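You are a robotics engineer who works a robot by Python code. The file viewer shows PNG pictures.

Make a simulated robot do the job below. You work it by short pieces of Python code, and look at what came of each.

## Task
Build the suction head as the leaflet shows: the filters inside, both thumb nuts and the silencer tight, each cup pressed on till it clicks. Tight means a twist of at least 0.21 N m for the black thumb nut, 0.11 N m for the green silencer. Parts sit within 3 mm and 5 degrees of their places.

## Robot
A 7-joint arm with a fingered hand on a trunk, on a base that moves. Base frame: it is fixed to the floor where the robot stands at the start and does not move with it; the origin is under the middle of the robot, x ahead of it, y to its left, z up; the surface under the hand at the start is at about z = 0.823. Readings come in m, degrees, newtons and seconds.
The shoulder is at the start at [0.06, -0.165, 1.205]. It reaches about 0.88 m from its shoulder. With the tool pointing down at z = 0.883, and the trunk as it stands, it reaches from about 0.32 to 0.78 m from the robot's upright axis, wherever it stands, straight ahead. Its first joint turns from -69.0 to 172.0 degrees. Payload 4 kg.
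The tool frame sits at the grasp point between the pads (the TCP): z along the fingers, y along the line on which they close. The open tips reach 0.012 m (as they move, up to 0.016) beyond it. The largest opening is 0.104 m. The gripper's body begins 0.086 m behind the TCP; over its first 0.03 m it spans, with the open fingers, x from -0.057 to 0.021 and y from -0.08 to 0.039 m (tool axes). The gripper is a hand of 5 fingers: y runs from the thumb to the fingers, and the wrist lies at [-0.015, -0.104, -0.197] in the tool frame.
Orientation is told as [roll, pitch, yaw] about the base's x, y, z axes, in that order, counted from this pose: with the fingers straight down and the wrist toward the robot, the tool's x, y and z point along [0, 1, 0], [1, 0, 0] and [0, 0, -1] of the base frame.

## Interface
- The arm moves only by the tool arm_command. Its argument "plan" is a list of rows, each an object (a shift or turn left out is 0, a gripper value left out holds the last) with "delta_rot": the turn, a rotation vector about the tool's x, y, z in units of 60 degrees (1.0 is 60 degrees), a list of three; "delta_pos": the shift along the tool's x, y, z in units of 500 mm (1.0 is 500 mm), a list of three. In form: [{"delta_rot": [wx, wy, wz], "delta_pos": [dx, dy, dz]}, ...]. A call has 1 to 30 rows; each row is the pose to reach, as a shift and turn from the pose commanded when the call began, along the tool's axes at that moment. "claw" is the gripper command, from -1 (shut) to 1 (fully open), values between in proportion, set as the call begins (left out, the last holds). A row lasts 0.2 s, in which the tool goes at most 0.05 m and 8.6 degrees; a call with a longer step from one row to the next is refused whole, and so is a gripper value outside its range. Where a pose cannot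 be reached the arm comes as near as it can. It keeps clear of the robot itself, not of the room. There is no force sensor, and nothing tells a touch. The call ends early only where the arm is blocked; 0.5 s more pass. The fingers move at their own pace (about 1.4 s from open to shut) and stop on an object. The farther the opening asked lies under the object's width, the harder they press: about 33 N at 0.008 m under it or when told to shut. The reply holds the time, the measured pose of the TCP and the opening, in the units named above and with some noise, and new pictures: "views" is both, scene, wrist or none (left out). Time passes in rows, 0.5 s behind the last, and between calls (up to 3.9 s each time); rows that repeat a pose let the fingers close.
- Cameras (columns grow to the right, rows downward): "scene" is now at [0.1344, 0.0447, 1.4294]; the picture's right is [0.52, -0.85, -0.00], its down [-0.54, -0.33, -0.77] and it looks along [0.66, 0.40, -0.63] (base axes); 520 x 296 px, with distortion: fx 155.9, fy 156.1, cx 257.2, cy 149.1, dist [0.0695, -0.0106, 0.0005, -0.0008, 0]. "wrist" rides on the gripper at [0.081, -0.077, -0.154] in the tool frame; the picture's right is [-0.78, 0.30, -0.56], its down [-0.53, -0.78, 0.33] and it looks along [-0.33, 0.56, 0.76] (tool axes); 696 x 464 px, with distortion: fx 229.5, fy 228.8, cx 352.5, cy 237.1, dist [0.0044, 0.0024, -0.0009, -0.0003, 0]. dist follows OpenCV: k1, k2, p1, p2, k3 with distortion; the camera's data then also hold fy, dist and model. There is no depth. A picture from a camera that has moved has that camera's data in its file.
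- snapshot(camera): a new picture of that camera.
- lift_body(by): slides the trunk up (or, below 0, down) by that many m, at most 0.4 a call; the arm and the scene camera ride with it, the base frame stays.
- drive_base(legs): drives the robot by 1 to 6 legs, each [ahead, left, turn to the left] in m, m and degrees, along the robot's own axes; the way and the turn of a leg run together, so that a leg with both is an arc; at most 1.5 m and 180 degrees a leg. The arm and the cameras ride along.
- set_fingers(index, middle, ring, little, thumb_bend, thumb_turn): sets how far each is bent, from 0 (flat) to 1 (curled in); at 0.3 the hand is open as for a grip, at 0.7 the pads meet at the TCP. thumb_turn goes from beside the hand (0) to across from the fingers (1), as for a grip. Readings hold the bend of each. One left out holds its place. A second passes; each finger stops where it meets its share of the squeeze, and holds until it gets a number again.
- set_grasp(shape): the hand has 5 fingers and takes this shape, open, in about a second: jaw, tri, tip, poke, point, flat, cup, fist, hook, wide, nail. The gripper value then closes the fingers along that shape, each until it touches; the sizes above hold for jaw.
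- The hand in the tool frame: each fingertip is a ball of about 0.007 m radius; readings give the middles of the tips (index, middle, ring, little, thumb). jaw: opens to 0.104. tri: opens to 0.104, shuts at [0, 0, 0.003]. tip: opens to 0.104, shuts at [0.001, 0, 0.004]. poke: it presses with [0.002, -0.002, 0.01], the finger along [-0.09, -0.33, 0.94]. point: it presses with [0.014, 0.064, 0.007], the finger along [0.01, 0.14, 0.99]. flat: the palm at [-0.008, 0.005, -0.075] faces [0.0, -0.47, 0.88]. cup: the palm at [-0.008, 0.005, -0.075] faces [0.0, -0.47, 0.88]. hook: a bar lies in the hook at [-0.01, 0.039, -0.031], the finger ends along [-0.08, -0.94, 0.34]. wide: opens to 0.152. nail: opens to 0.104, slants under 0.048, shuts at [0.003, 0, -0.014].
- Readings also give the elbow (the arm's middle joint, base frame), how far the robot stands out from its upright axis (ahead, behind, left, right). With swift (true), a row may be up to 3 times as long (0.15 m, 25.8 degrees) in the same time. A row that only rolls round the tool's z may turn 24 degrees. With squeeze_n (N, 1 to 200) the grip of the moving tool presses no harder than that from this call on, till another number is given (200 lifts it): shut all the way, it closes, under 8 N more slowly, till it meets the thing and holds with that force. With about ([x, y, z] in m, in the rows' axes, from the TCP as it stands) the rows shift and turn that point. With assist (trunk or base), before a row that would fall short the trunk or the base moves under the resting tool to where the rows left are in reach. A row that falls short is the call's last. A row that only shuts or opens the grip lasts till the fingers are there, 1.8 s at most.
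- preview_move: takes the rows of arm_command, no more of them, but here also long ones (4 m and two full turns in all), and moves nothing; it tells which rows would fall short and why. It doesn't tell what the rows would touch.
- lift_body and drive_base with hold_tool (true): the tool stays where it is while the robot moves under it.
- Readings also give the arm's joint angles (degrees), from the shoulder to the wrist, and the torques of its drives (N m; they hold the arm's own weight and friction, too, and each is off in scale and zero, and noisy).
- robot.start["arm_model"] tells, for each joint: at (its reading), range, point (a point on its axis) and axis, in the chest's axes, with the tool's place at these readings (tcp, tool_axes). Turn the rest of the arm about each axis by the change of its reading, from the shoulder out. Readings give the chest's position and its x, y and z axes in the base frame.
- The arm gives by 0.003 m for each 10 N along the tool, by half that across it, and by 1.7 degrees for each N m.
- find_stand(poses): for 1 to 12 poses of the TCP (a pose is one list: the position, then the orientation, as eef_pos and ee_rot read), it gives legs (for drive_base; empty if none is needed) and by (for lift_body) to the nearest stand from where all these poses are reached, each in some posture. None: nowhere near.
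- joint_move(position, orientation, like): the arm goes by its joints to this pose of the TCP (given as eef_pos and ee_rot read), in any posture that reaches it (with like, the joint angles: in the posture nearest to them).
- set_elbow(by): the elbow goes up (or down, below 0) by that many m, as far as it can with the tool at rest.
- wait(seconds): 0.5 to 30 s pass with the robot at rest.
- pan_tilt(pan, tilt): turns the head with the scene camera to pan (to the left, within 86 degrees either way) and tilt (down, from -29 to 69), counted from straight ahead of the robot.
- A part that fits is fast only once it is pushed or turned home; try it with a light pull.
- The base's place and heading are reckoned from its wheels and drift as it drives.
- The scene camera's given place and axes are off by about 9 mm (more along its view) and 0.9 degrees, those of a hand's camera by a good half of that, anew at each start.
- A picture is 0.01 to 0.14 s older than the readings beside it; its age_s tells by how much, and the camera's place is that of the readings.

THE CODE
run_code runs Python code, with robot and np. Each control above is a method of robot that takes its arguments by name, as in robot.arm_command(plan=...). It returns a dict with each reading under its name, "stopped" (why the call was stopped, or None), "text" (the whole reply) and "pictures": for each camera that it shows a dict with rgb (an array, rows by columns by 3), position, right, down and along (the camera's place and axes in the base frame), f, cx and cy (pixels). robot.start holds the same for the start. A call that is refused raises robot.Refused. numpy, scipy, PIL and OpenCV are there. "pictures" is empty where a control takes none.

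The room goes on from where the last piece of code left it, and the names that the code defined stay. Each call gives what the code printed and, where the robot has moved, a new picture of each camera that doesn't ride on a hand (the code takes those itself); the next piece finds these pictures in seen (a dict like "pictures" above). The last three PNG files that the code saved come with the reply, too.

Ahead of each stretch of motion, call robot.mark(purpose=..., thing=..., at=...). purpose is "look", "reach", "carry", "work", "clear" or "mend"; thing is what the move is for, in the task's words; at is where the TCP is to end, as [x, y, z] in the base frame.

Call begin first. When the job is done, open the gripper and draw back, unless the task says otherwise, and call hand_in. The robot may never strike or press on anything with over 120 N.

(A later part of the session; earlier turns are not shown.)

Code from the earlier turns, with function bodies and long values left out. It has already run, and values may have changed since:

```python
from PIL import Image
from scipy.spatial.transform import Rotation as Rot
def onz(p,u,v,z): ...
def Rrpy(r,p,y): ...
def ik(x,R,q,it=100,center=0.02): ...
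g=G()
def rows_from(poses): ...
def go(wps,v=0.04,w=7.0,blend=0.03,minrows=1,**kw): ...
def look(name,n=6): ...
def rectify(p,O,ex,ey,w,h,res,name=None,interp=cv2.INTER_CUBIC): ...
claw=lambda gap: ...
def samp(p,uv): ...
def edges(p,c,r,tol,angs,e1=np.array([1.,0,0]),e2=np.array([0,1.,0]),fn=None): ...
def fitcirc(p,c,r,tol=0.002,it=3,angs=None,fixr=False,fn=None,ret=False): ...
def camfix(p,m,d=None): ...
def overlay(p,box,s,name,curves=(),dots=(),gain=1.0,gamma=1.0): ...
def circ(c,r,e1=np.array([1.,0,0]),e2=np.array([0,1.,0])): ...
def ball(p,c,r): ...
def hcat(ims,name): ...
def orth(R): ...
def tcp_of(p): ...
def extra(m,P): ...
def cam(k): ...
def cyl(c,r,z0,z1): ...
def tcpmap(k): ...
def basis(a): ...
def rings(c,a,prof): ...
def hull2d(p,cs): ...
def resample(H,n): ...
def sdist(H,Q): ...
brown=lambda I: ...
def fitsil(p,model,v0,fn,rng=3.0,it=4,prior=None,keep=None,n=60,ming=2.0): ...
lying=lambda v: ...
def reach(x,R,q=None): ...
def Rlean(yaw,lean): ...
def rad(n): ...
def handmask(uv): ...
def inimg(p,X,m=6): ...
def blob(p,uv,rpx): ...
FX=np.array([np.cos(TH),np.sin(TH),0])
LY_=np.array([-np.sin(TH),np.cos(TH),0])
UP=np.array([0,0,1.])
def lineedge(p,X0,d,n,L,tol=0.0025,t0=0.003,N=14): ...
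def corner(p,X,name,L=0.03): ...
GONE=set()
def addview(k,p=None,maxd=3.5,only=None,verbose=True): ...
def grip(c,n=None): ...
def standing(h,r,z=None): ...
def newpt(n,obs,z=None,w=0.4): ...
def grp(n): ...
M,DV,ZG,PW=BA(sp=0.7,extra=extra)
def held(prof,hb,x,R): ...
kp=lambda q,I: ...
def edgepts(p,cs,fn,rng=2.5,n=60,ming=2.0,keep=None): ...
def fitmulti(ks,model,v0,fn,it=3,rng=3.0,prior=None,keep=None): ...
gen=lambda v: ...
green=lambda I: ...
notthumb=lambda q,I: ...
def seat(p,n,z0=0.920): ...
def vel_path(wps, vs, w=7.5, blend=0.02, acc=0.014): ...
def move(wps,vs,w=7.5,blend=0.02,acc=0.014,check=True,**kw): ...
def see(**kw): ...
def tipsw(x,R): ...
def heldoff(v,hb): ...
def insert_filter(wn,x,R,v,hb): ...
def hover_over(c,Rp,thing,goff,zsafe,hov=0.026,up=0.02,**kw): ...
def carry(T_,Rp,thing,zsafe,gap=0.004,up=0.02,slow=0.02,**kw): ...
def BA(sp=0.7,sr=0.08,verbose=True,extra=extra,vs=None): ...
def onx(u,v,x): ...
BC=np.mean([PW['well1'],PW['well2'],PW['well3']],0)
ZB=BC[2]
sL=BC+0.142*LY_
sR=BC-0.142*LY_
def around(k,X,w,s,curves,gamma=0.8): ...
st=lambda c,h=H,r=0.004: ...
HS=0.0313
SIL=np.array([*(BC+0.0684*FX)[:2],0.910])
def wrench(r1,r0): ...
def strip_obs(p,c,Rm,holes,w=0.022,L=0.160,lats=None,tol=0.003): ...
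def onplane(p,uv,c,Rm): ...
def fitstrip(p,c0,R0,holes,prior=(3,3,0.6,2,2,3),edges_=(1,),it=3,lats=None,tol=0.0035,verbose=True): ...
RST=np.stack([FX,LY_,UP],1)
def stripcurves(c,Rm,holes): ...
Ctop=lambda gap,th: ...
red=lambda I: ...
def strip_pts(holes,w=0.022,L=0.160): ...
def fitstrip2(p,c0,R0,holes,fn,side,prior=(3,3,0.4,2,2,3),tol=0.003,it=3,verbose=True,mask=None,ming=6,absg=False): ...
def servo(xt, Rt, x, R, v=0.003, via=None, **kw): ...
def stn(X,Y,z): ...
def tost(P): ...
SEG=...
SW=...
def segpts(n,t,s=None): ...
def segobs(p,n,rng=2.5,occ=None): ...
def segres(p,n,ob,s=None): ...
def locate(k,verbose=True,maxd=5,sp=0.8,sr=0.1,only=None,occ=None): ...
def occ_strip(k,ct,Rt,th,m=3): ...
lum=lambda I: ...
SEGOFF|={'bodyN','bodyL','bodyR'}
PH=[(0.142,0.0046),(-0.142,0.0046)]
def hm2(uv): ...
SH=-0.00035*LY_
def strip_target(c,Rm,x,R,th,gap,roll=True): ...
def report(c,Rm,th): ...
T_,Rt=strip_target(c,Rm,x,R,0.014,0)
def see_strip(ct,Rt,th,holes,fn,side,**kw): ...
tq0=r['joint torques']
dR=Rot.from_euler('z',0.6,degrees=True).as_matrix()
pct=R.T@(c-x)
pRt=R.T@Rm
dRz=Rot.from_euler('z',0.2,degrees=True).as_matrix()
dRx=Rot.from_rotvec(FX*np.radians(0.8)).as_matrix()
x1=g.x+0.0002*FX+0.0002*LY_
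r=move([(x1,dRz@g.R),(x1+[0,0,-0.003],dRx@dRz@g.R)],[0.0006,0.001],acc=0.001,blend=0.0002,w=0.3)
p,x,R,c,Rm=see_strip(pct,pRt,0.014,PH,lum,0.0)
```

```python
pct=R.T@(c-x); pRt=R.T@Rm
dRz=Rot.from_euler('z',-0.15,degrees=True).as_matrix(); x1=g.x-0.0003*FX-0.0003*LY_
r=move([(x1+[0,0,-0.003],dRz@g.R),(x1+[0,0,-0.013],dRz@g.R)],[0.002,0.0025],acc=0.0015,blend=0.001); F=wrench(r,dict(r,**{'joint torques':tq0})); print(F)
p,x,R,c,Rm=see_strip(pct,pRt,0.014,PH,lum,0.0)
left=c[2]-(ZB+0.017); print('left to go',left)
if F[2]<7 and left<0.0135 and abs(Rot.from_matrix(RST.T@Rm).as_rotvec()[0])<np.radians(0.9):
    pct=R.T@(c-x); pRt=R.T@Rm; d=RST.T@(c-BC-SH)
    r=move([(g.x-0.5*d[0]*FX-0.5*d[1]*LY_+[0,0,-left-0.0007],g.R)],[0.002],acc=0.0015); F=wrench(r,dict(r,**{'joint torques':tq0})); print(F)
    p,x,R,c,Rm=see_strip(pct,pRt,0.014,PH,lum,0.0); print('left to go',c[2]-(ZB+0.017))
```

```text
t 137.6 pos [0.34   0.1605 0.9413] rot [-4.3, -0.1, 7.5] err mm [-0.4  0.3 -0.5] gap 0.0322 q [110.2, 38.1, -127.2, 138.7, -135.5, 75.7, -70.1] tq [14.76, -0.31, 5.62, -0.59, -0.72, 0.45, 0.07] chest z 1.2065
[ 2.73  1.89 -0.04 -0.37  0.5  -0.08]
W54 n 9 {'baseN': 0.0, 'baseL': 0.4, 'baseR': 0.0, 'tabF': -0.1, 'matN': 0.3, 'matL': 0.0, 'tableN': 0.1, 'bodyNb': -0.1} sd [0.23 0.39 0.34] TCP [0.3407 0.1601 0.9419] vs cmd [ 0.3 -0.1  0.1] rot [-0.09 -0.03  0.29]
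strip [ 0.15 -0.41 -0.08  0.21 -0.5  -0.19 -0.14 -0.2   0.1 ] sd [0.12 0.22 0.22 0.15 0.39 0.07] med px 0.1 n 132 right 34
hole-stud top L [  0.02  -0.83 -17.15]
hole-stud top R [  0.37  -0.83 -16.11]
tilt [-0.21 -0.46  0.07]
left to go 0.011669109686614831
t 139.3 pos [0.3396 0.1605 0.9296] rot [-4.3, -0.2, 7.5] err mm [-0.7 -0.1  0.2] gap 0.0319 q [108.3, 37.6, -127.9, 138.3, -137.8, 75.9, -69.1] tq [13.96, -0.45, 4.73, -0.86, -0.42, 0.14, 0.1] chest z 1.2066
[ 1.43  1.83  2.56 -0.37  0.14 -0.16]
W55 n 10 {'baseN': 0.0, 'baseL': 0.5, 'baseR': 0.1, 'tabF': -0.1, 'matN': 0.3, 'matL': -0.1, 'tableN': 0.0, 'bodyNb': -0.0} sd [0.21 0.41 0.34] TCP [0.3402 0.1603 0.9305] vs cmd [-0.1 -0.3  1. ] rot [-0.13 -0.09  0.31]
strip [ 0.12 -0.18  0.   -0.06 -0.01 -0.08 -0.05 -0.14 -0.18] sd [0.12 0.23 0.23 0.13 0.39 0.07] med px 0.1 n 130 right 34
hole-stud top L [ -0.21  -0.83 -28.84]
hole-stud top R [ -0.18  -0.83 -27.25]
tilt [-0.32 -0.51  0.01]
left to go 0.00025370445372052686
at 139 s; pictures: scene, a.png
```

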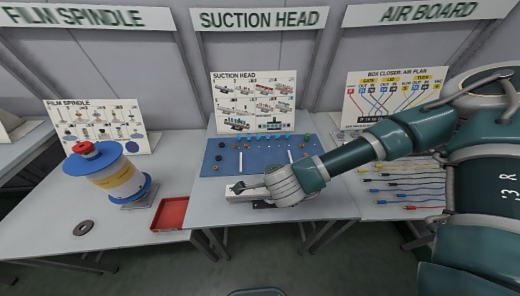

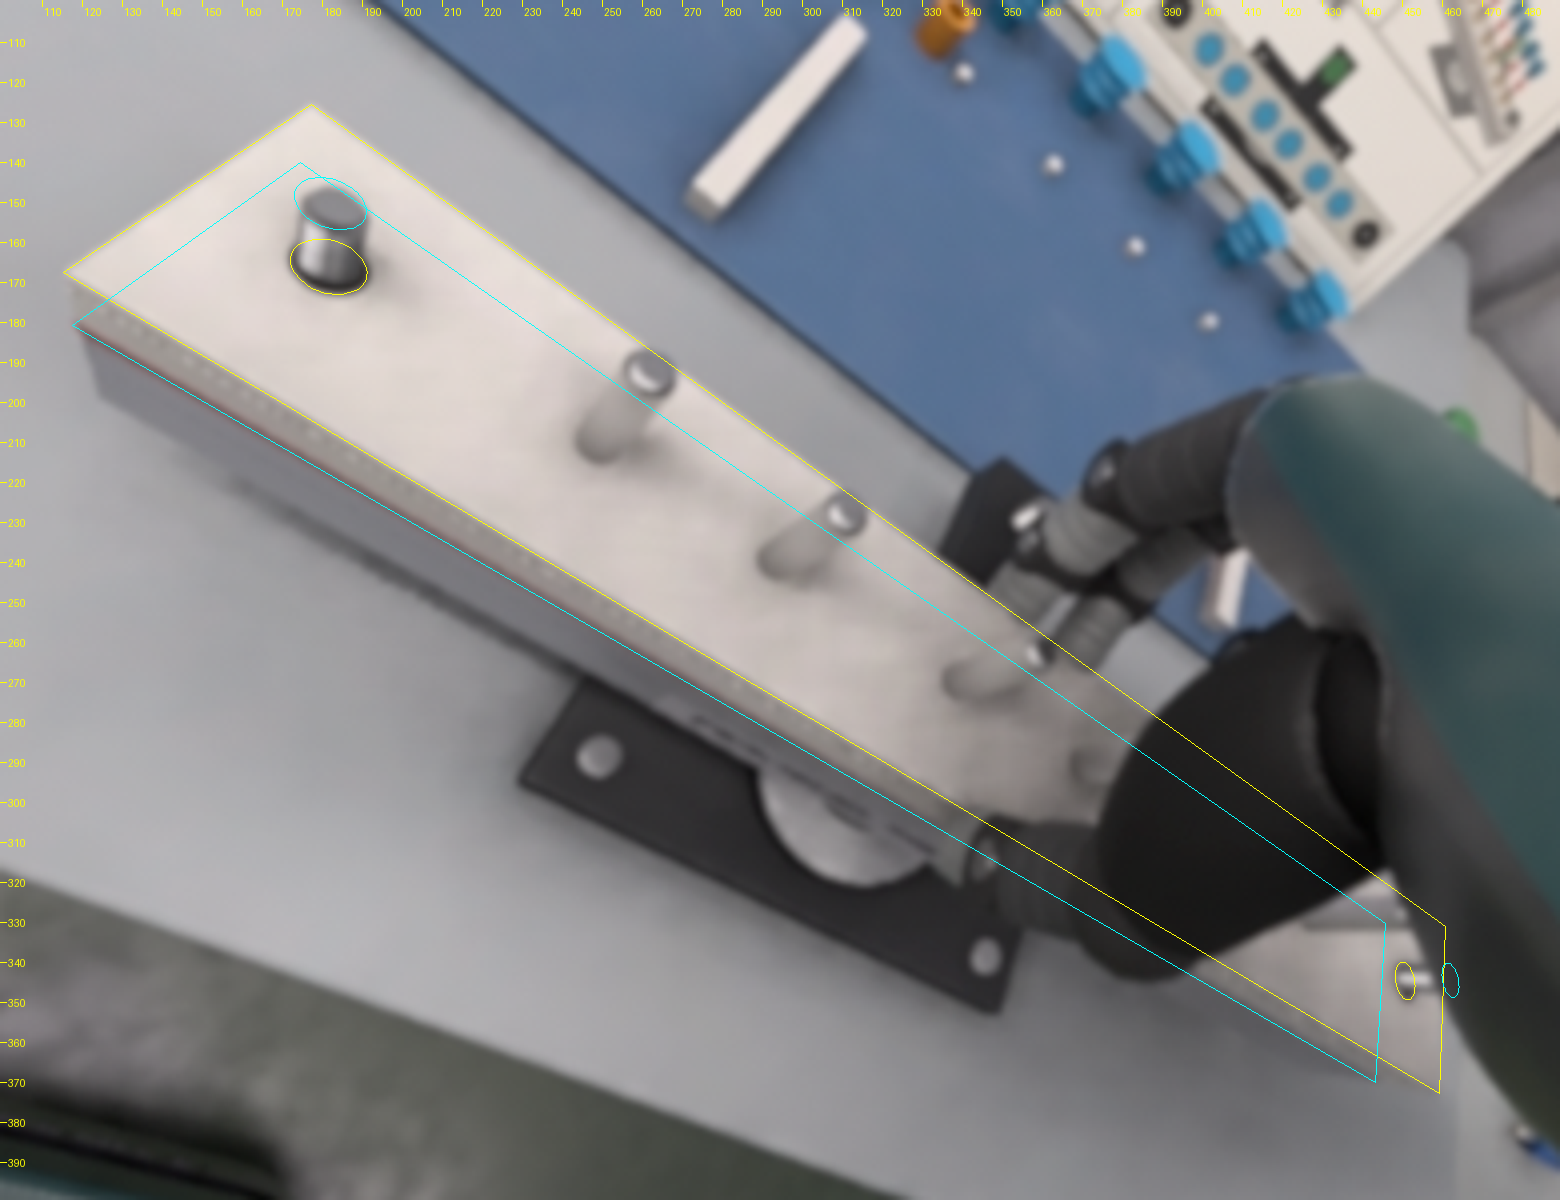

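```python
robot.mark(purpose='clear',thing='plate',at=x.round(4).tolist())
r=grip(claw(0.056),30)
p,x,R,c,Rm=see_strip(pct,pRt,0.014,PH,lum,0.0); PLC,PLR=c,Rm; print(tost(c))
dark=lambda I:-I[...,2]
gen2=lambda v:rings([v[0]*1e-3,v[1]*1e-3,0],[0,0,1],[(v[2]*1e-3,v[4]*1e-3),(v[3]*1e-3,v[4]*1e-3)])
ims=[]
for n in('nut1','nut2'):
    ks=[k for k in ('W1','W2','W13','W23','W24','W26','W28','W29','W30','W32','W44','W45','W47') if inimg(cam(k),PW[n],35) is not None]
    v,res,m=fitmulti(ks,gen2,[*PW[n][:2]*1e3,858,871,17],dark,rng=4); print(n,ks,v,res,PW[n])
    for k in ks[-4:]: ims.append(around(k,PW[n]-[0,0,0.006],40,5,gen2(v),gamma=0.45))
hcat(ims[:4],'b.png'); hcat(ims[4:],'c.png')
```

```text
grip t 140.8 gap 0.057 tips [0.01, 0.0354, 0.0039] [-0.0093, 0.0347, 0.0036] [-0.0013, -0.0371, 0.0026] tq [15.17, 0.53, 5.21, -0.49, -0.5, 0.23, 0.0]
W56 n 11 {'baseN': 0.0, 'baseL': 0.6, 'tabF': -0.1, 'matN': 0.3, 'matL': 0.1, 'tableN': 0.0, 'bodyNb': -0.0} sd [0.2  0.41 0.38] TCP [0.3397 0.1605 0.9284] vs cmd [-0.6 -0.1 -1.1] rot [-0.11 -0.04  0.31]
strip [ 0.66 -0.22  1.73 -0.03 -0.11 -0.12 -0.06 -0.13 -0.13] sd [0.14 0.26 0.26 0.15 0.39 0.07] med px 0.09 n 127 right 34
hole-stud top L [ -0.04  -0.66 -29.1 ]
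hole-stud top R [ -0.17  -0.66 -27.72]
tilt [-0.28 -0.57 -0.02]
[-0.0002 -0.0009  0.9291]
nut1 ['W1', 'W2', 'W23', 'W24', 'W26', 'W28', 'W29', 'W44', 'W45', 'W47'] [596.7169 405.5969 857.6595 870.7305  14.5415] 0.279 [0.5965 0.4055 0.8713]
nut2 ['W2', 'W26', 'W28', 'W29', 'W30', 'W32'] [511.9656 401.6102 857.4842 870.8051  14.5111] 0.258 [0.5118 0.4015 0.8712]
at 141 s; pictures: scene, a.png, b.png, c.png
```

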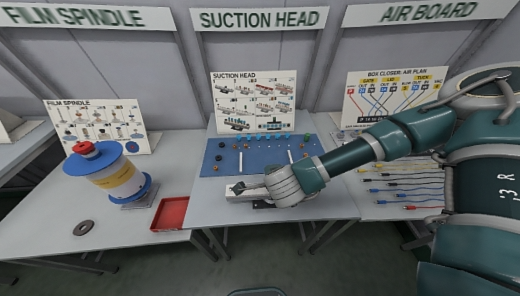

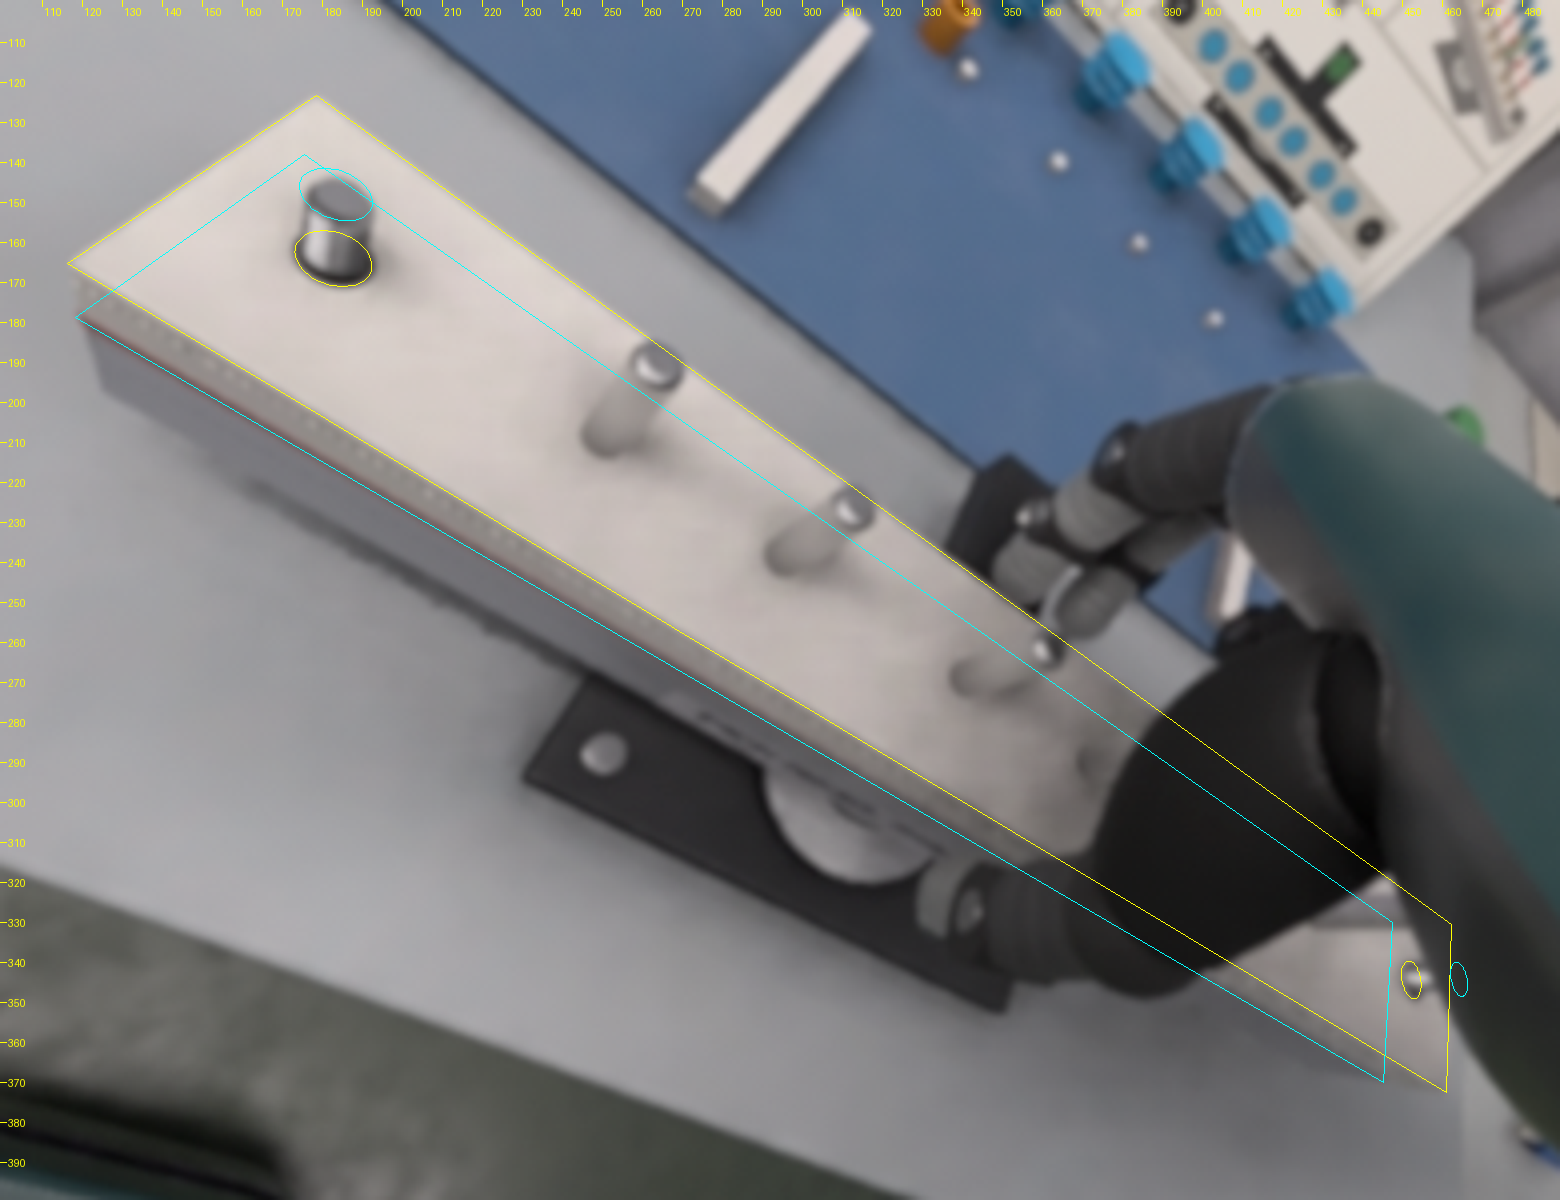

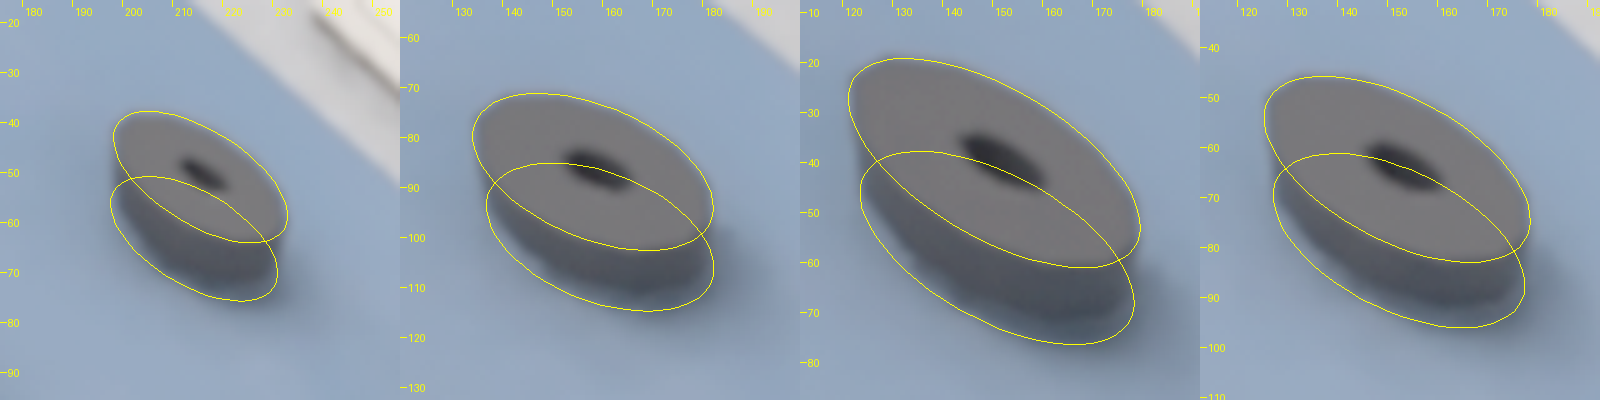

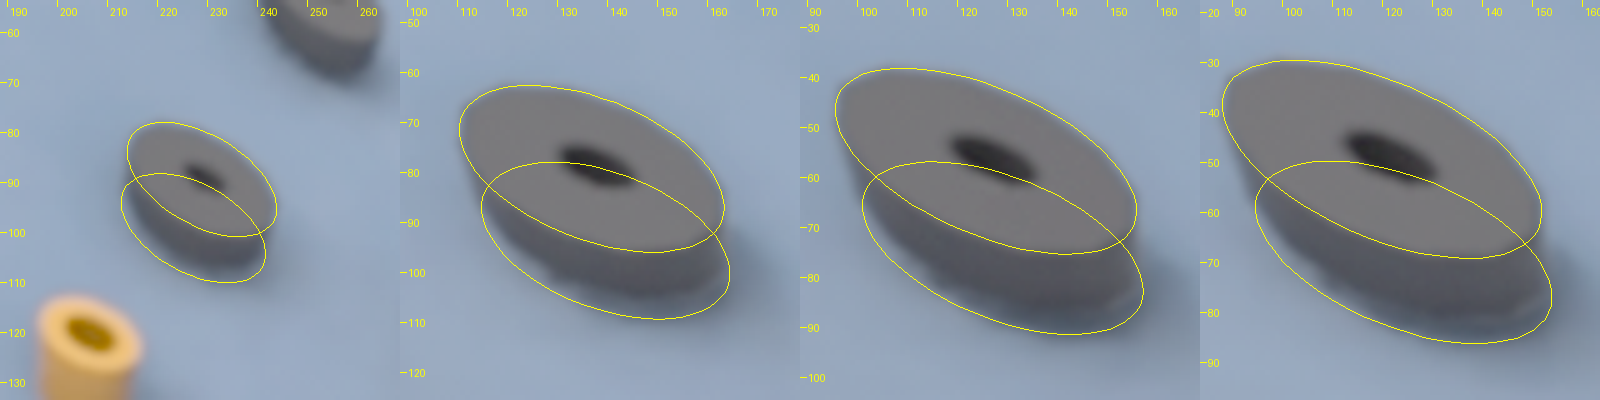

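```python
ZP=ZB+0.017
for nm,S_ in(('L',sL),('R',sR),('sil',SIL)):
    for dz in(0,0.08):
        out=[]; cp=np.array(g.r['chest position'])+[0,0,dz]; Rc=np.array(g.r['chest axes']).T
        for seq in((0,15,30,45,60,75),(-30,-60,-90,-120,-150,-180)):
            q=np.array(g.r['joint angles'])
            for yaw in seq:
                q,e=ik(Rc.T@(np.r_[S_[:2],0.945]-cp),Rc.T@Rrpy(0,0,7.16+yaw),q,60); out.append('%d:%s'%(yaw,'ok(%d,%d,%d)'%(q[0],q[3],q[6]) if e<1e-3 else 'NO'))
        print(nm,dz,' '.join(out))
def prev(wps):
    t=robot.preview_move(plan=rows_from(wps))['text']; return t.split('\nfingertips')[0]
for nm,S_ in(('L',sL),('R',sR)):
    for yaw in(30,40,50,60):
        print(nm,yaw,prev([(np.r_[S_[:2],0.99],g.R),(np.r_[S_[:2],0.945],Rrpy(0,0,7.16+yaw))])[:200])
```

```text
L 0 0:ok(101,126,-61) 15:ok(96,128,-79) 30:ok(90,128,-100) 45:ok(87,127,-120) 60:ok(89,123,-142) 75:ok(88,119,-168) -30:ok(108,118,-34) -60:ok(108,106,-15) -90:ok(104,94,1) -120:ok(99,85,21) -150:ok(94,80,43) -180:ok(90,82,67)
L 0.08 0:ok(89,121,-59) 15:ok(83,123,-79) 30:ok(76,123,-101) 45:ok(74,122,-121) 60:ok(78,119,-140) 75:ok(88,114,-162) -30:ok(95,113,-31) -60:ok(96,101,-13) -90:ok(93,90,3) -120:ok(89,80,21) -150:ok(84,76,41) -180:ok(80,78,64)
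R 0 0:ok(73,139,-111) 15:ok(58,136,-133) 30:ok(50,132,-157) 45:NO 60:NO 75:NO -30:ok(82,139,-77) -60:ok(92,133,-44) -90:ok(101,123,-15) -120:ok(102,112,5) -150:ok(97,103,25) -180:ok(91,97,46)
R 0.08 0:ok(58,133,-104) 15:ok(44,130,-126) 30:ok(42,126,-152) 45:NO 60:NO 75:NO -30:ok(68,134,-72) -60:ok(77,128,-42) -90:ok(88,118,-13) -120:ok(90,107,6) -150:ok(86,98,24) -180:ok(80,93,43)
sil 0 0:ok(89,126,-91) 15:ok(82,126,-112) 30:ok(80,123,-132) 45:ok(80,119,-156) 60:NO 75:NO -30:ok(100,122,-57) -60:ok(105,112,-31) -90:ok(105,100,-12) -120:ok(101,88,5) -150:ok(96,80,26) -180:ok(91,77,50)
sil 0.08 0:ok(77,121,-89) 15:ok(69,121,-110) 30:ok(68,119,-130) 45:ok(74,115,-153) 60:NO 75:NO -30:ok(89,117,-54) -60:ok(93,108,-28) -90:ok(94,95,-10) -120:ok(91,84,6) -150:ok(86,75,25) -180:ok(82,72,47)
L 30 every row is in reach
L 40 every row is in reach
L 50 every row is in reach
L 60 every row is in reach
R 30 every row is in reach
R 40 every row is in reach
R 50 would fall short: row 2 (row 2: joint 7 at its end (1 is at the shoulder); short by 0.009 m and 10.0 degrees; another posture of the arm reaches the last pose; with assist the robot looks for a place 
R 60 would fall short: row 2 (row 2: joint 7 at its end (1 is at the shoulder); short by 0.015 m and 20.0 degrees; another posture of the arm reaches the last pose; with assist the robot looks for a place
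at 141 s; pictures: scene
```

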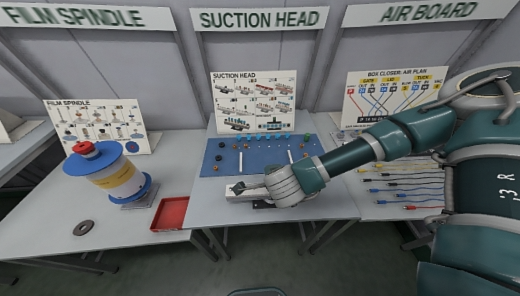

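```python
pc=tost(PLC)
SEG['plN']=['Y',pc[0]-0.0221,ZP,-0.155,0.155]; SEG['plF']=['Y',pc[0]+0.0221,ZP,-0.155,0.155]; SEG['plL']=['X',0.1594,ZP,-0.019,0.019]; SEG['plR']=['X',-0.1606,ZP,-0.019,0.019]
SW.update(plN=1,plF=1,plL=1,plR=1); SEGOFF|={'plN','plF','plL','plR'}
x,R=tcpmap(g.k); g.x=x.copy()
NUT=[(0.004,0.0145),(0.014,0.0145)]; ZN=0.8570
Rp=Rrpy(0,0,7.16+10); c=np.array([0.5119,0.4016,0.8702]); T_=c-Rp@np.array([0,0.001,0])
robot.mark(purpose='reach',thing='thumb nut',at=T_.round(4).tolist())
r=move([(g.x+[0,0,0.03],g.R),(np.r_[g.x[:2],0.995],g.R),(np.r_[T_[:2],0.96],Rp),(T_+[0,0,0.026],Rp)],[0.01,0.02,0.045,0.014],blend=[0.001,0.025,0.03])
p,x,R=see()
f=fitcirc(p,PW['nut2'],0.0043,0.002); print(f,PW['nut2'],r['fingertips'])
overlay(p,(0,0,696,464),2,'a.png',rings(np.r_[f[0][:2],ZN],UP,NUT)+[(ball(p,t-[0,0,0.026],0.007),'red') for t in np.array(tipsw(x,R))[[0,1,4]]],gamma=0.7)
```

```text
t 145.1 pos [0.5115 0.4018 0.8948] rot [-0.2, -0.1, 17.4] err mm [ 0.6  0.5 -1.4] gap 0.0564 q [95.2, 3.1, -117.6, 78.2, -120.3, 53.2, -96.2] tq [21.5, 1.89, 6.74, -2.39, -0.4, -0.07, 0.19] chest z 1.2052
W57 n 3 {'matN': -0.2, 'matL': 0.5} sd [0.31 0.38 0.4 ] TCP [0.511  0.4019 0.8949] vs cmd [ 0.1  0.6 -1.3] rot [-0.22 -0.16  0.04]
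(array([0.5118, 0.4013, 0.8712]), np.float64(0.0039018145151553424), np.float64(0.07190925583148727), 48) [0.5118 0.4015 0.8712] [[0.01, 0.0354, 0.0039], [-0.0093, 0.0347, 0.0036], [-0.0258, -0.0065, -0.0552], [-0.0361, -0.0099, -0.0622], [0.0, -0.0361, 0.0032]]
at 145 s; pictures: scene, a.png
```

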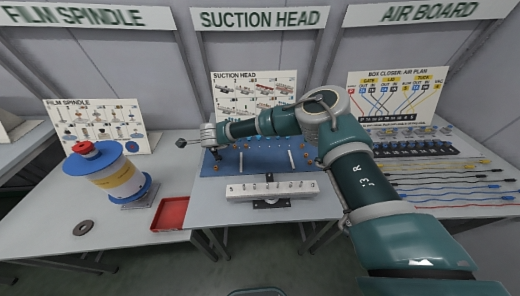

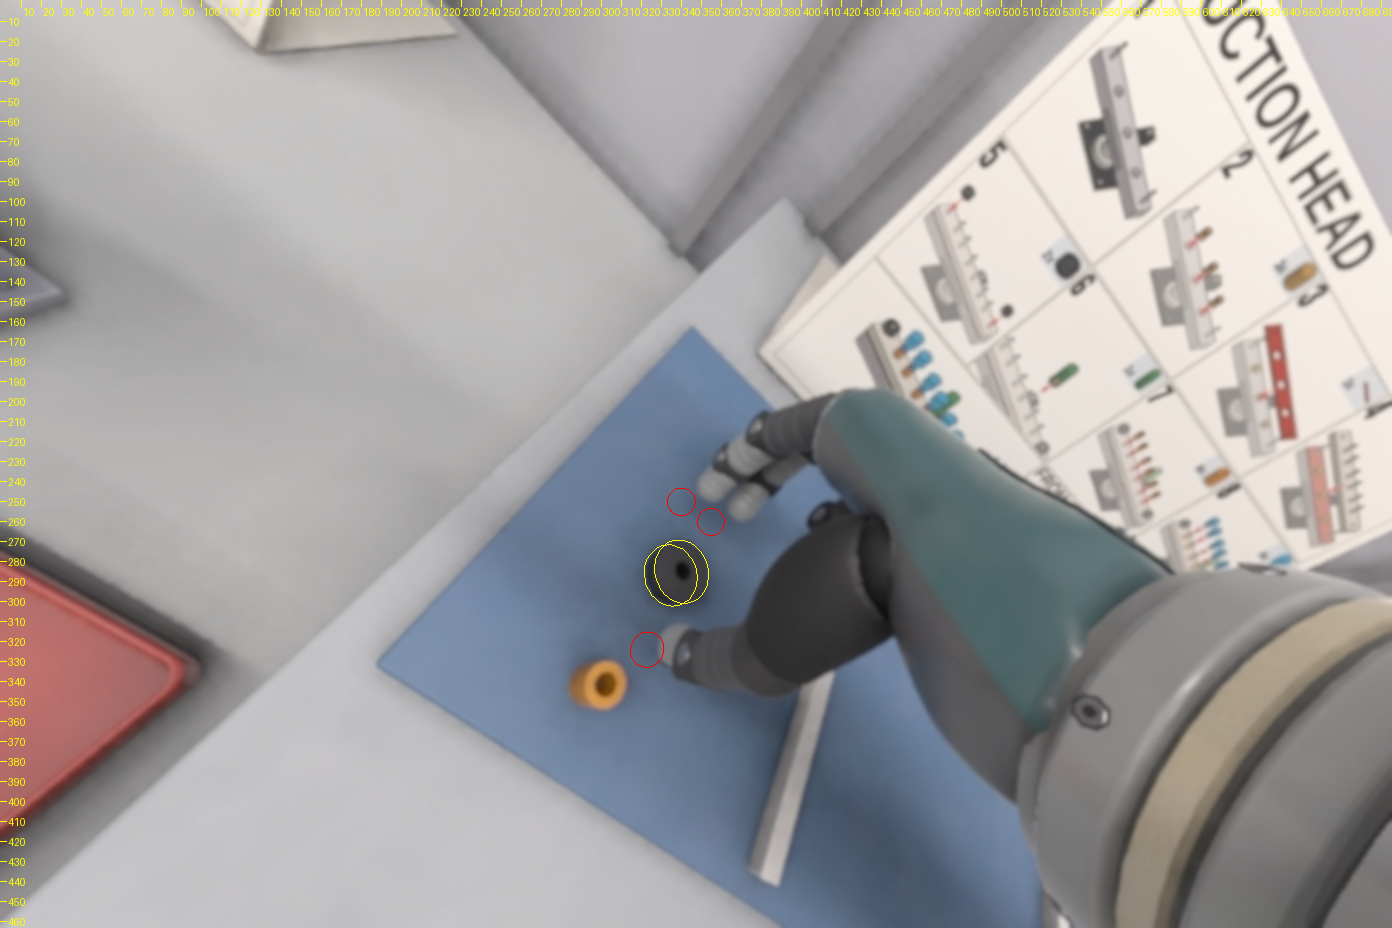

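```python
g.x=x.copy(); c=np.r_[f[0][:2],0.8705]; T_=c-Rp@np.array([0,0.001,0])
r=move([(T_,Rp)],[0.005],acc=0.003,claw=claw(0.043))
p,x,R=see()
f=fitcirc(p,np.r_[c[:2],0.8712],0.0042,0.002); o=R.T@(f[0]-x); print(f,o,r['fingertips'])
assert abs(o[0])<0.002 and abs(o[1]-0.001)<0.003 and abs(x[2]-g.x[2])<0.0015
GONE.add('nut2')
r=grip(-1,15)
p,x,R=see()
f=fitcirc(p,np.r_[c[:2],0.8712],0.0042,0.003); o=R.T@(f[0]-x); print(f,o)
overlay(p,(310,235,400,325),10,'a.png',rings(np.r_[f[0][:2],0.8572],UP,NUT)+[(circ(f[0],0.0042),'red')],gamma=0.5)
```

```text
t 147.0 pos [0.5107 0.4038 0.8712] rot [-0.2, -0.1, 17.4] err mm [-0.1  2.8  0.7] gap 0.0412 q [91.7, 3.1, -116.3, 76.9, -123.6, 53.6, -96.2] tq [21.0, 1.38, 6.28, -1.74, -0.42, -0.22, 0.12] chest z 1.2009
W58 n 3 {'matN': -0.3, 'matL': 0.5} sd [0.3  0.38 0.34] TCP [0.5105 0.4023 0.8704] vs cmd [-0.3  1.3 -0.1] rot [-0.22 -0.12  0.08]
(array([0.5117, 0.4013, 0.8712]), np.float64(0.003912061902538658), np.float64(0.08047108528963423), 48) [-0.0013  0.0009 -0.0008] [[0.0072, 0.0295, 0.0043], [-0.0088, 0.0284, 0.0039], [-0.0258, -0.0065, -0.0552], [-0.0359, -0.0075, -0.0625], [0.0001, -0.0292, 0.0029]]
grip t 148.3 gap 0.0255 tips [0.0087, 0.0179, 0.0045] [-0.0084, 0.0185, 0.0036] [0.0002, -0.0205, 0.0023] tq [20.49, 0.73, 6.11, -2.14, -0.4, -0.2, 0.14]
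W59 n 2 {'matN': -0.3, 'matL': 0.4} sd [0.32 0.4  0.4 ] TCP [0.5106 0.4018 0.8703] vs cmd [-0.2  0.7 -0.2] rot [-0.21 -0.15  0.06]
(array([0.5105, 0.4009, 0.8712]), np.float64(0.003915740054114443), np.float64(0.087585823018387), 48) [-0.0009 -0.0003 -0.0009]
at 148 s; pictures: scene, a.png
```

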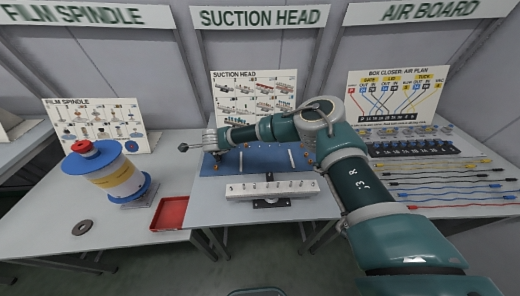

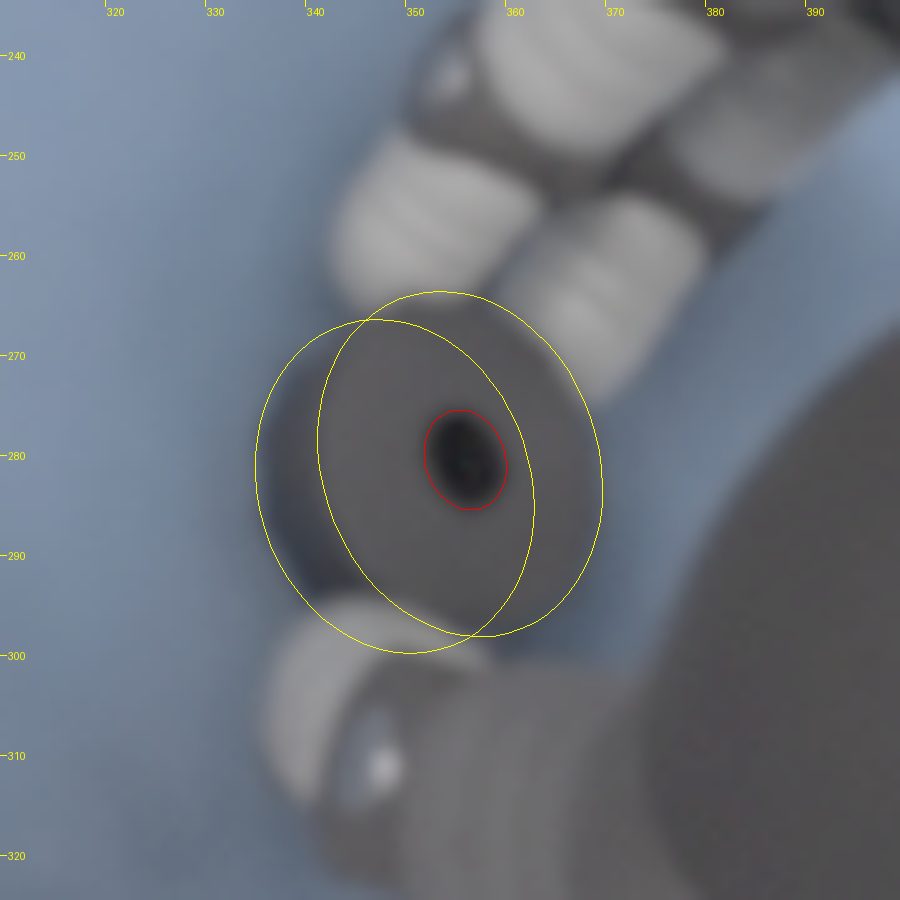

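```python
nt=o.copy(); g.x=x.copy(); Rn=Rrpy(0,0,7.16+52)
ST_L=sL+[0,0,HS-0.0004]; ST_R=sR+[0,0,HS-0.0004]
T_=ST_L+[0,0,0.014]-Rn@nt
robot.mark(purpose='carry',thing='thumb nut',at=T_.round(4).tolist())
r=move([(g.x+[0,0,0.02],g.R),(np.r_[g.x[:2],0.97],Rrpy(0,0,22)),(T_+[0.02,0.01,0.06],Rn),(T_+[0,0,0.026],Rn)],[0.008,0.025,0.04,0.015],blend=[0.001,0.04,0.025])
p,x,R=see()
f=fitcirc(p,x+R@nt,0.004,0.002); print(f,R.T@(f[0]-x))
plc=[(a,'cyan') for a in stripcurves(PLC,RST,[])]
overlay(p,(0,0,696,464),2,'b.png',plc+[circ(ST_L,0.004)],gamma=0.7)
overlay(p,(300,245,390,325),12,'a.png',plc+[circ(ST_L,0.004),circ(np.r_[sL[:2],ZP],0.0046),(circ(f[0],0.004),'red')],gamma=0.7)
```

```text
t 152.0 pos [0.3228 0.3011 0.9834] rot [0.0, -0.1, 59.2] err mm [ 0.9 -1.5  1.2] gap 0.0219 q [106.3, 33.0, -111.7, 127.3, -118.7, 46.3, -123.4] tq [16.44, 0.84, 6.96, -1.61, -0.18, -0.53, 0.03] chest z 1.2054
W60 n 0 {'baseN': 0.0, 'baseL': 1.1, 'tabF': 0.0, 'tabR': -0.4, 'matN': 0.2, 'matL': -0.0, 'tableN': -0.3, 'bodyNb': -0.0} sd [0.41 0.55 0.46] TCP [0.3222 0.3016 0.983 ] vs cmd [ 0.3 -0.9  0.8] rot [ 0.05 -0.1   0.03]
(array([0.323 , 0.3031, 0.9839]), np.float64(0.003970303051220276), np.float64(0.0925910629011378), 48) [ 0.      0.0017 -0.0009]
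at 152 s; pictures: scene, b.png, a.png
```

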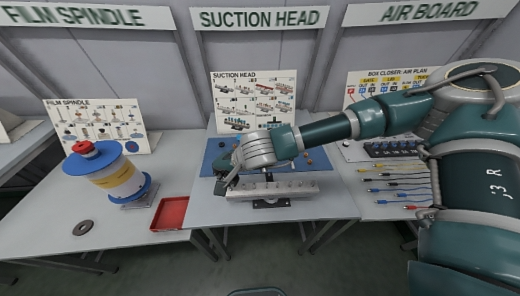

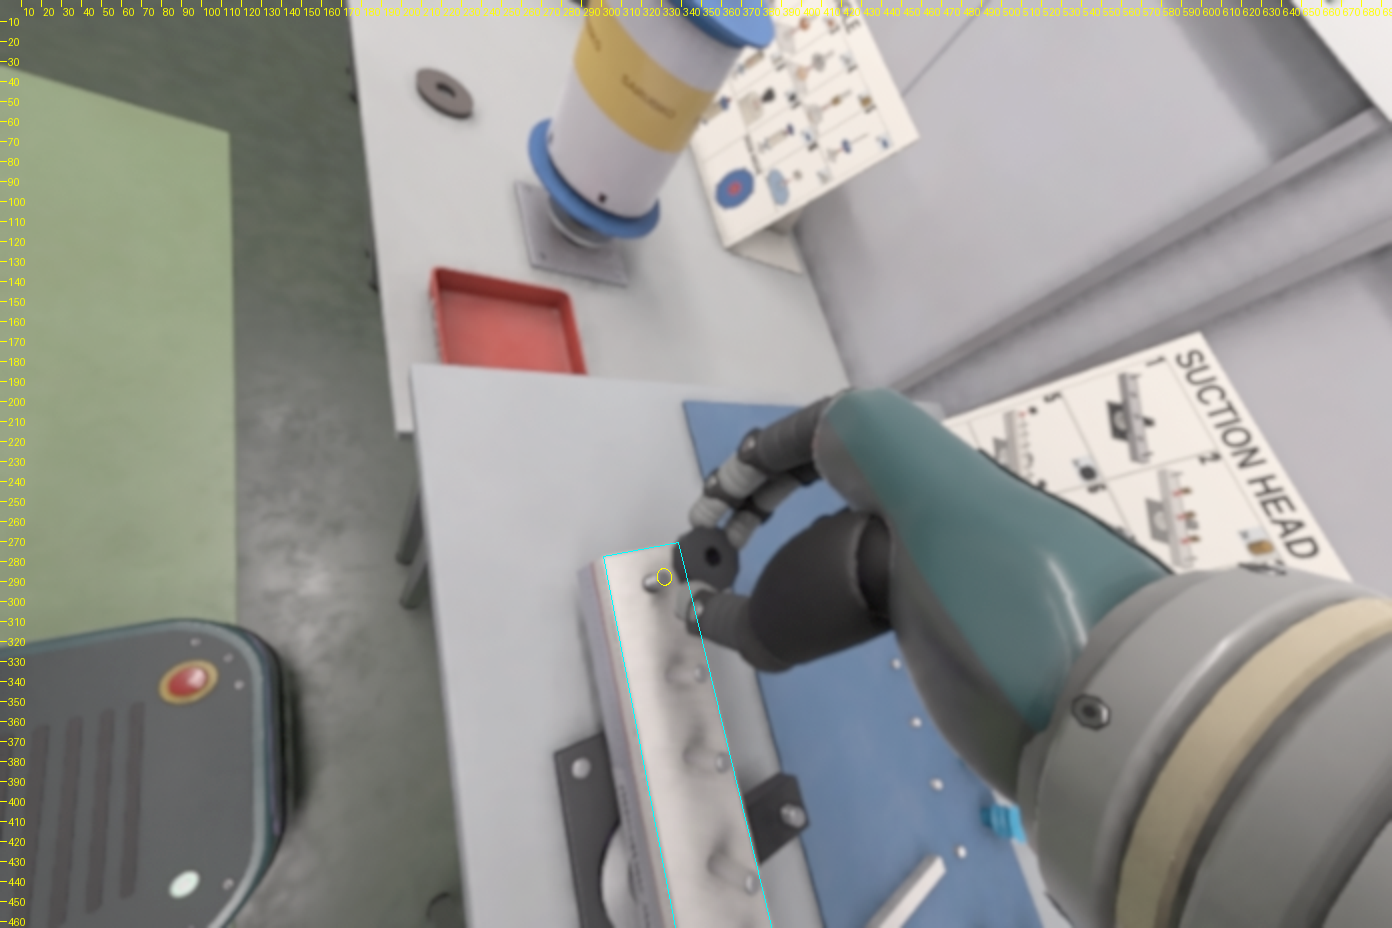

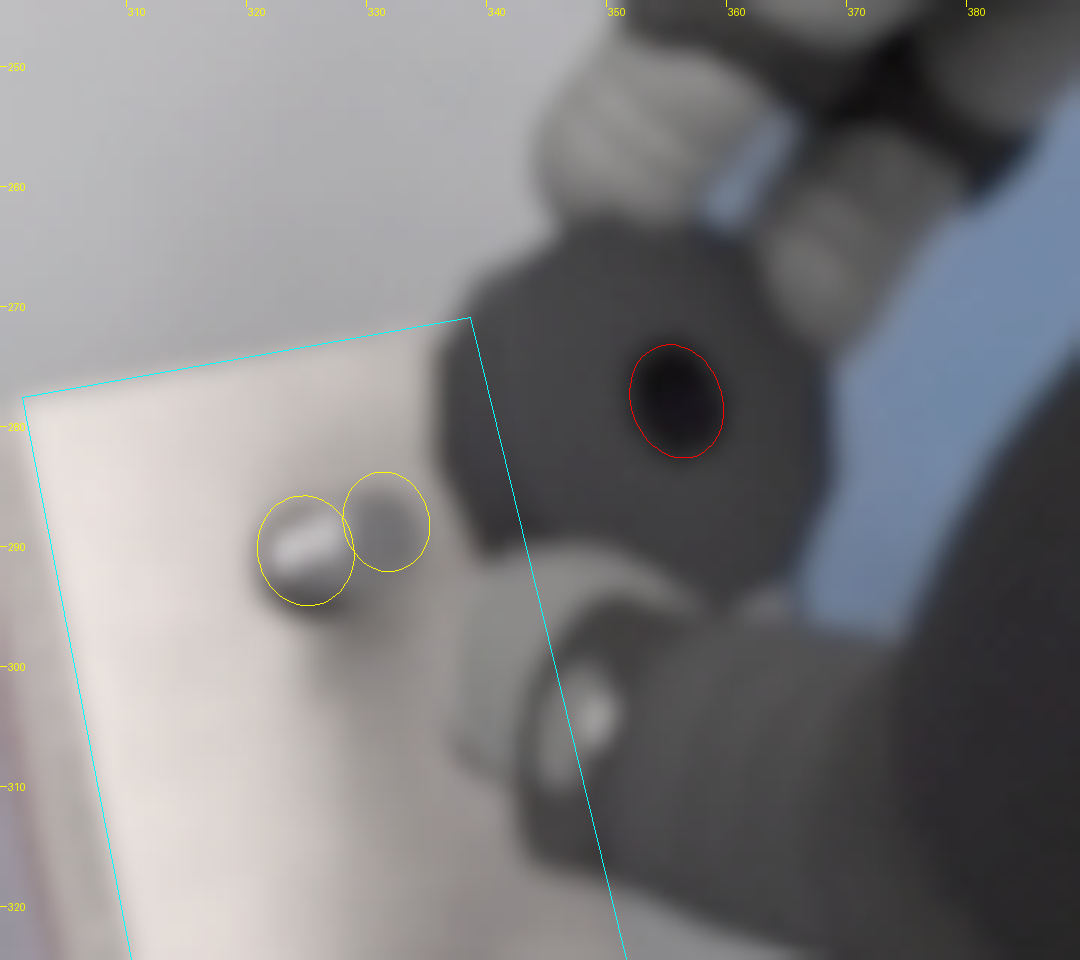

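```python
print(r['fingertips'])
def heldnut(x,R,zt): return lambda v:rings(x+R@np.array([v[0]*1e-3,v[1]*1e-3,zt]),-R@np.array([np.radians(v[2]),np.radians(v[3]),1]),[(-0.0098,v[4]*1e-3),(0,v[4]*1e-3)])
kpn=lambda q,I:(q[0]<346 and q[1]<290) or (q[0]>364 and 275<q[1]<293)
for k in('W59','W60'):
    xk,Rk=tcpmap(k); v,res,n=fitsil(cam(k),heldnut(xk,Rk,-0.0009),[0,1,0,0,14],dark,rng=3,prior=[5,5,5,5,0.5],keep=kpn); print(k,v,res,n)
    # the hole's ellipse
    E=fitcirc(cam(k),xk+Rk@np.array([0,0.001,-0.0009]),0.004,0.003,ret=True); print(Rk.T@(E[0]-xk),E[1:4]); Q=(E[4][:,:3]-E[0])@Rk; print(np.sqrt(np.linalg.eigvalsh(np.cov(Q[:,:2].T))*2))
f2=fitcirc(p,ST_L,0.0034,0.0015,angs=np.r_[200:360:8,0:130:8]); print(f2); f2=fitcirc(p,ST_L,0.0034,0.0015); print(f2, ST_L, onz(p,331.2,288.55,ST_L[2]))
hcat([overlay(cam(k),(325,245,385,320),12,None,gamma=0.5) for k in('W59','W60')],'a.png')
```

```text
[[0.008, 0.0189, 0.0039], [-0.0084, 0.0185, 0.0036], [-0.0252, -0.0056, -0.0651], [-0.0369, -0.0047, -0.0703], [-0.0002, -0.0175, 0.0026]]
W59 [-0.8278 -0.1499 -1.4623 -4.4712 14.4641] 0.16091113498958975 26
[-0.0008 -0.0003 -0.0009] (np.float64(0.003914768279903823), np.float64(0.08756719876798794), 48)
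[0.0039 0.004 ]
W60 [-0.0306  1.5924 -0.417  -2.2902 14.2243] 0.13171977929494005 27
[ 0.      0.0017 -0.0009] (np.float64(0.003970001717001558), np.float64(0.09202203864334457), 48)
[0.004 0.004]
(array([0.3217, 0.3009, 0.9431]), np.float64(0.003600498660519901), np.float64(0.06626293340466702), 33)
(array([0.322 , 0.301 , 0.9431]), np.float64(0.0033705969471244305), np.float64(0.13862422080115183), 44) [0.3225 0.3018 0.9431] [0.3218 0.3013 0.9431]
at 152 s; pictures: a.png
```

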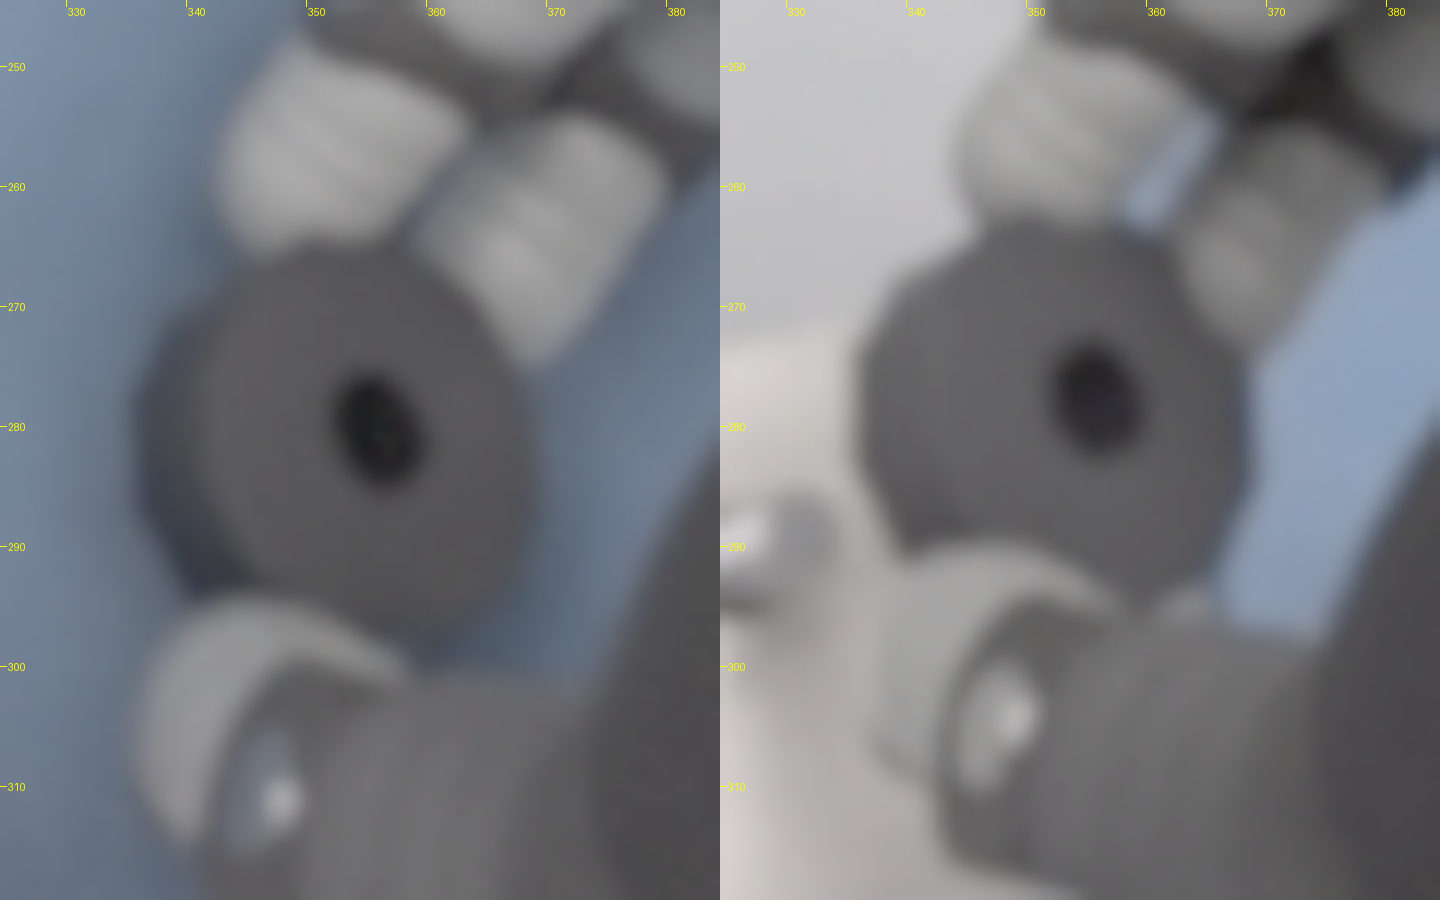

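```python
import inspect
p,x,R=see()
print(x,R)
nt=np.array([0,0.0017,-0.0009])
top=x+R@nt
print('nut top',top, 'ST_L',ST_L)
cv=[(circ(top,0.0043),'yellow'),(circ(top,0.0143),'yellow'),(circ(np.array(ST_L),0.004),'red')]
Image.fromarray(p['rgb']).resize((1392,928),Image.BICUBIC).save('a.png')
around(g.k,top,70,7,cv).save('b.png')
```

```text
W61 n 0 {'baseN': 0.0, 'baseL': 1.2, 'tabF': 0.0, 'tabR': -0.3, 'matN': 0.2, 'matL': -0.0, 'tableN': -0.3, 'bodyNb': -0.0} sd [0.41 0.55 0.46] TCP [0.3222 0.3017 0.983 ] vs cmd [ 0.3 -0.9  0.8] rot [ 0.05 -0.1   0.03]
[0.3222 0.3017 0.983 ] [[-0.8588  0.5123  0.0017]
 [ 0.5123  0.8588  0.0009]
 [-0.001   0.0016 -1.    ]]
nut top [0.3231 0.3031 0.9839] ST_L [0.3225 0.3018 0.9431]
at 152 s; pictures: a.png, b.png
```

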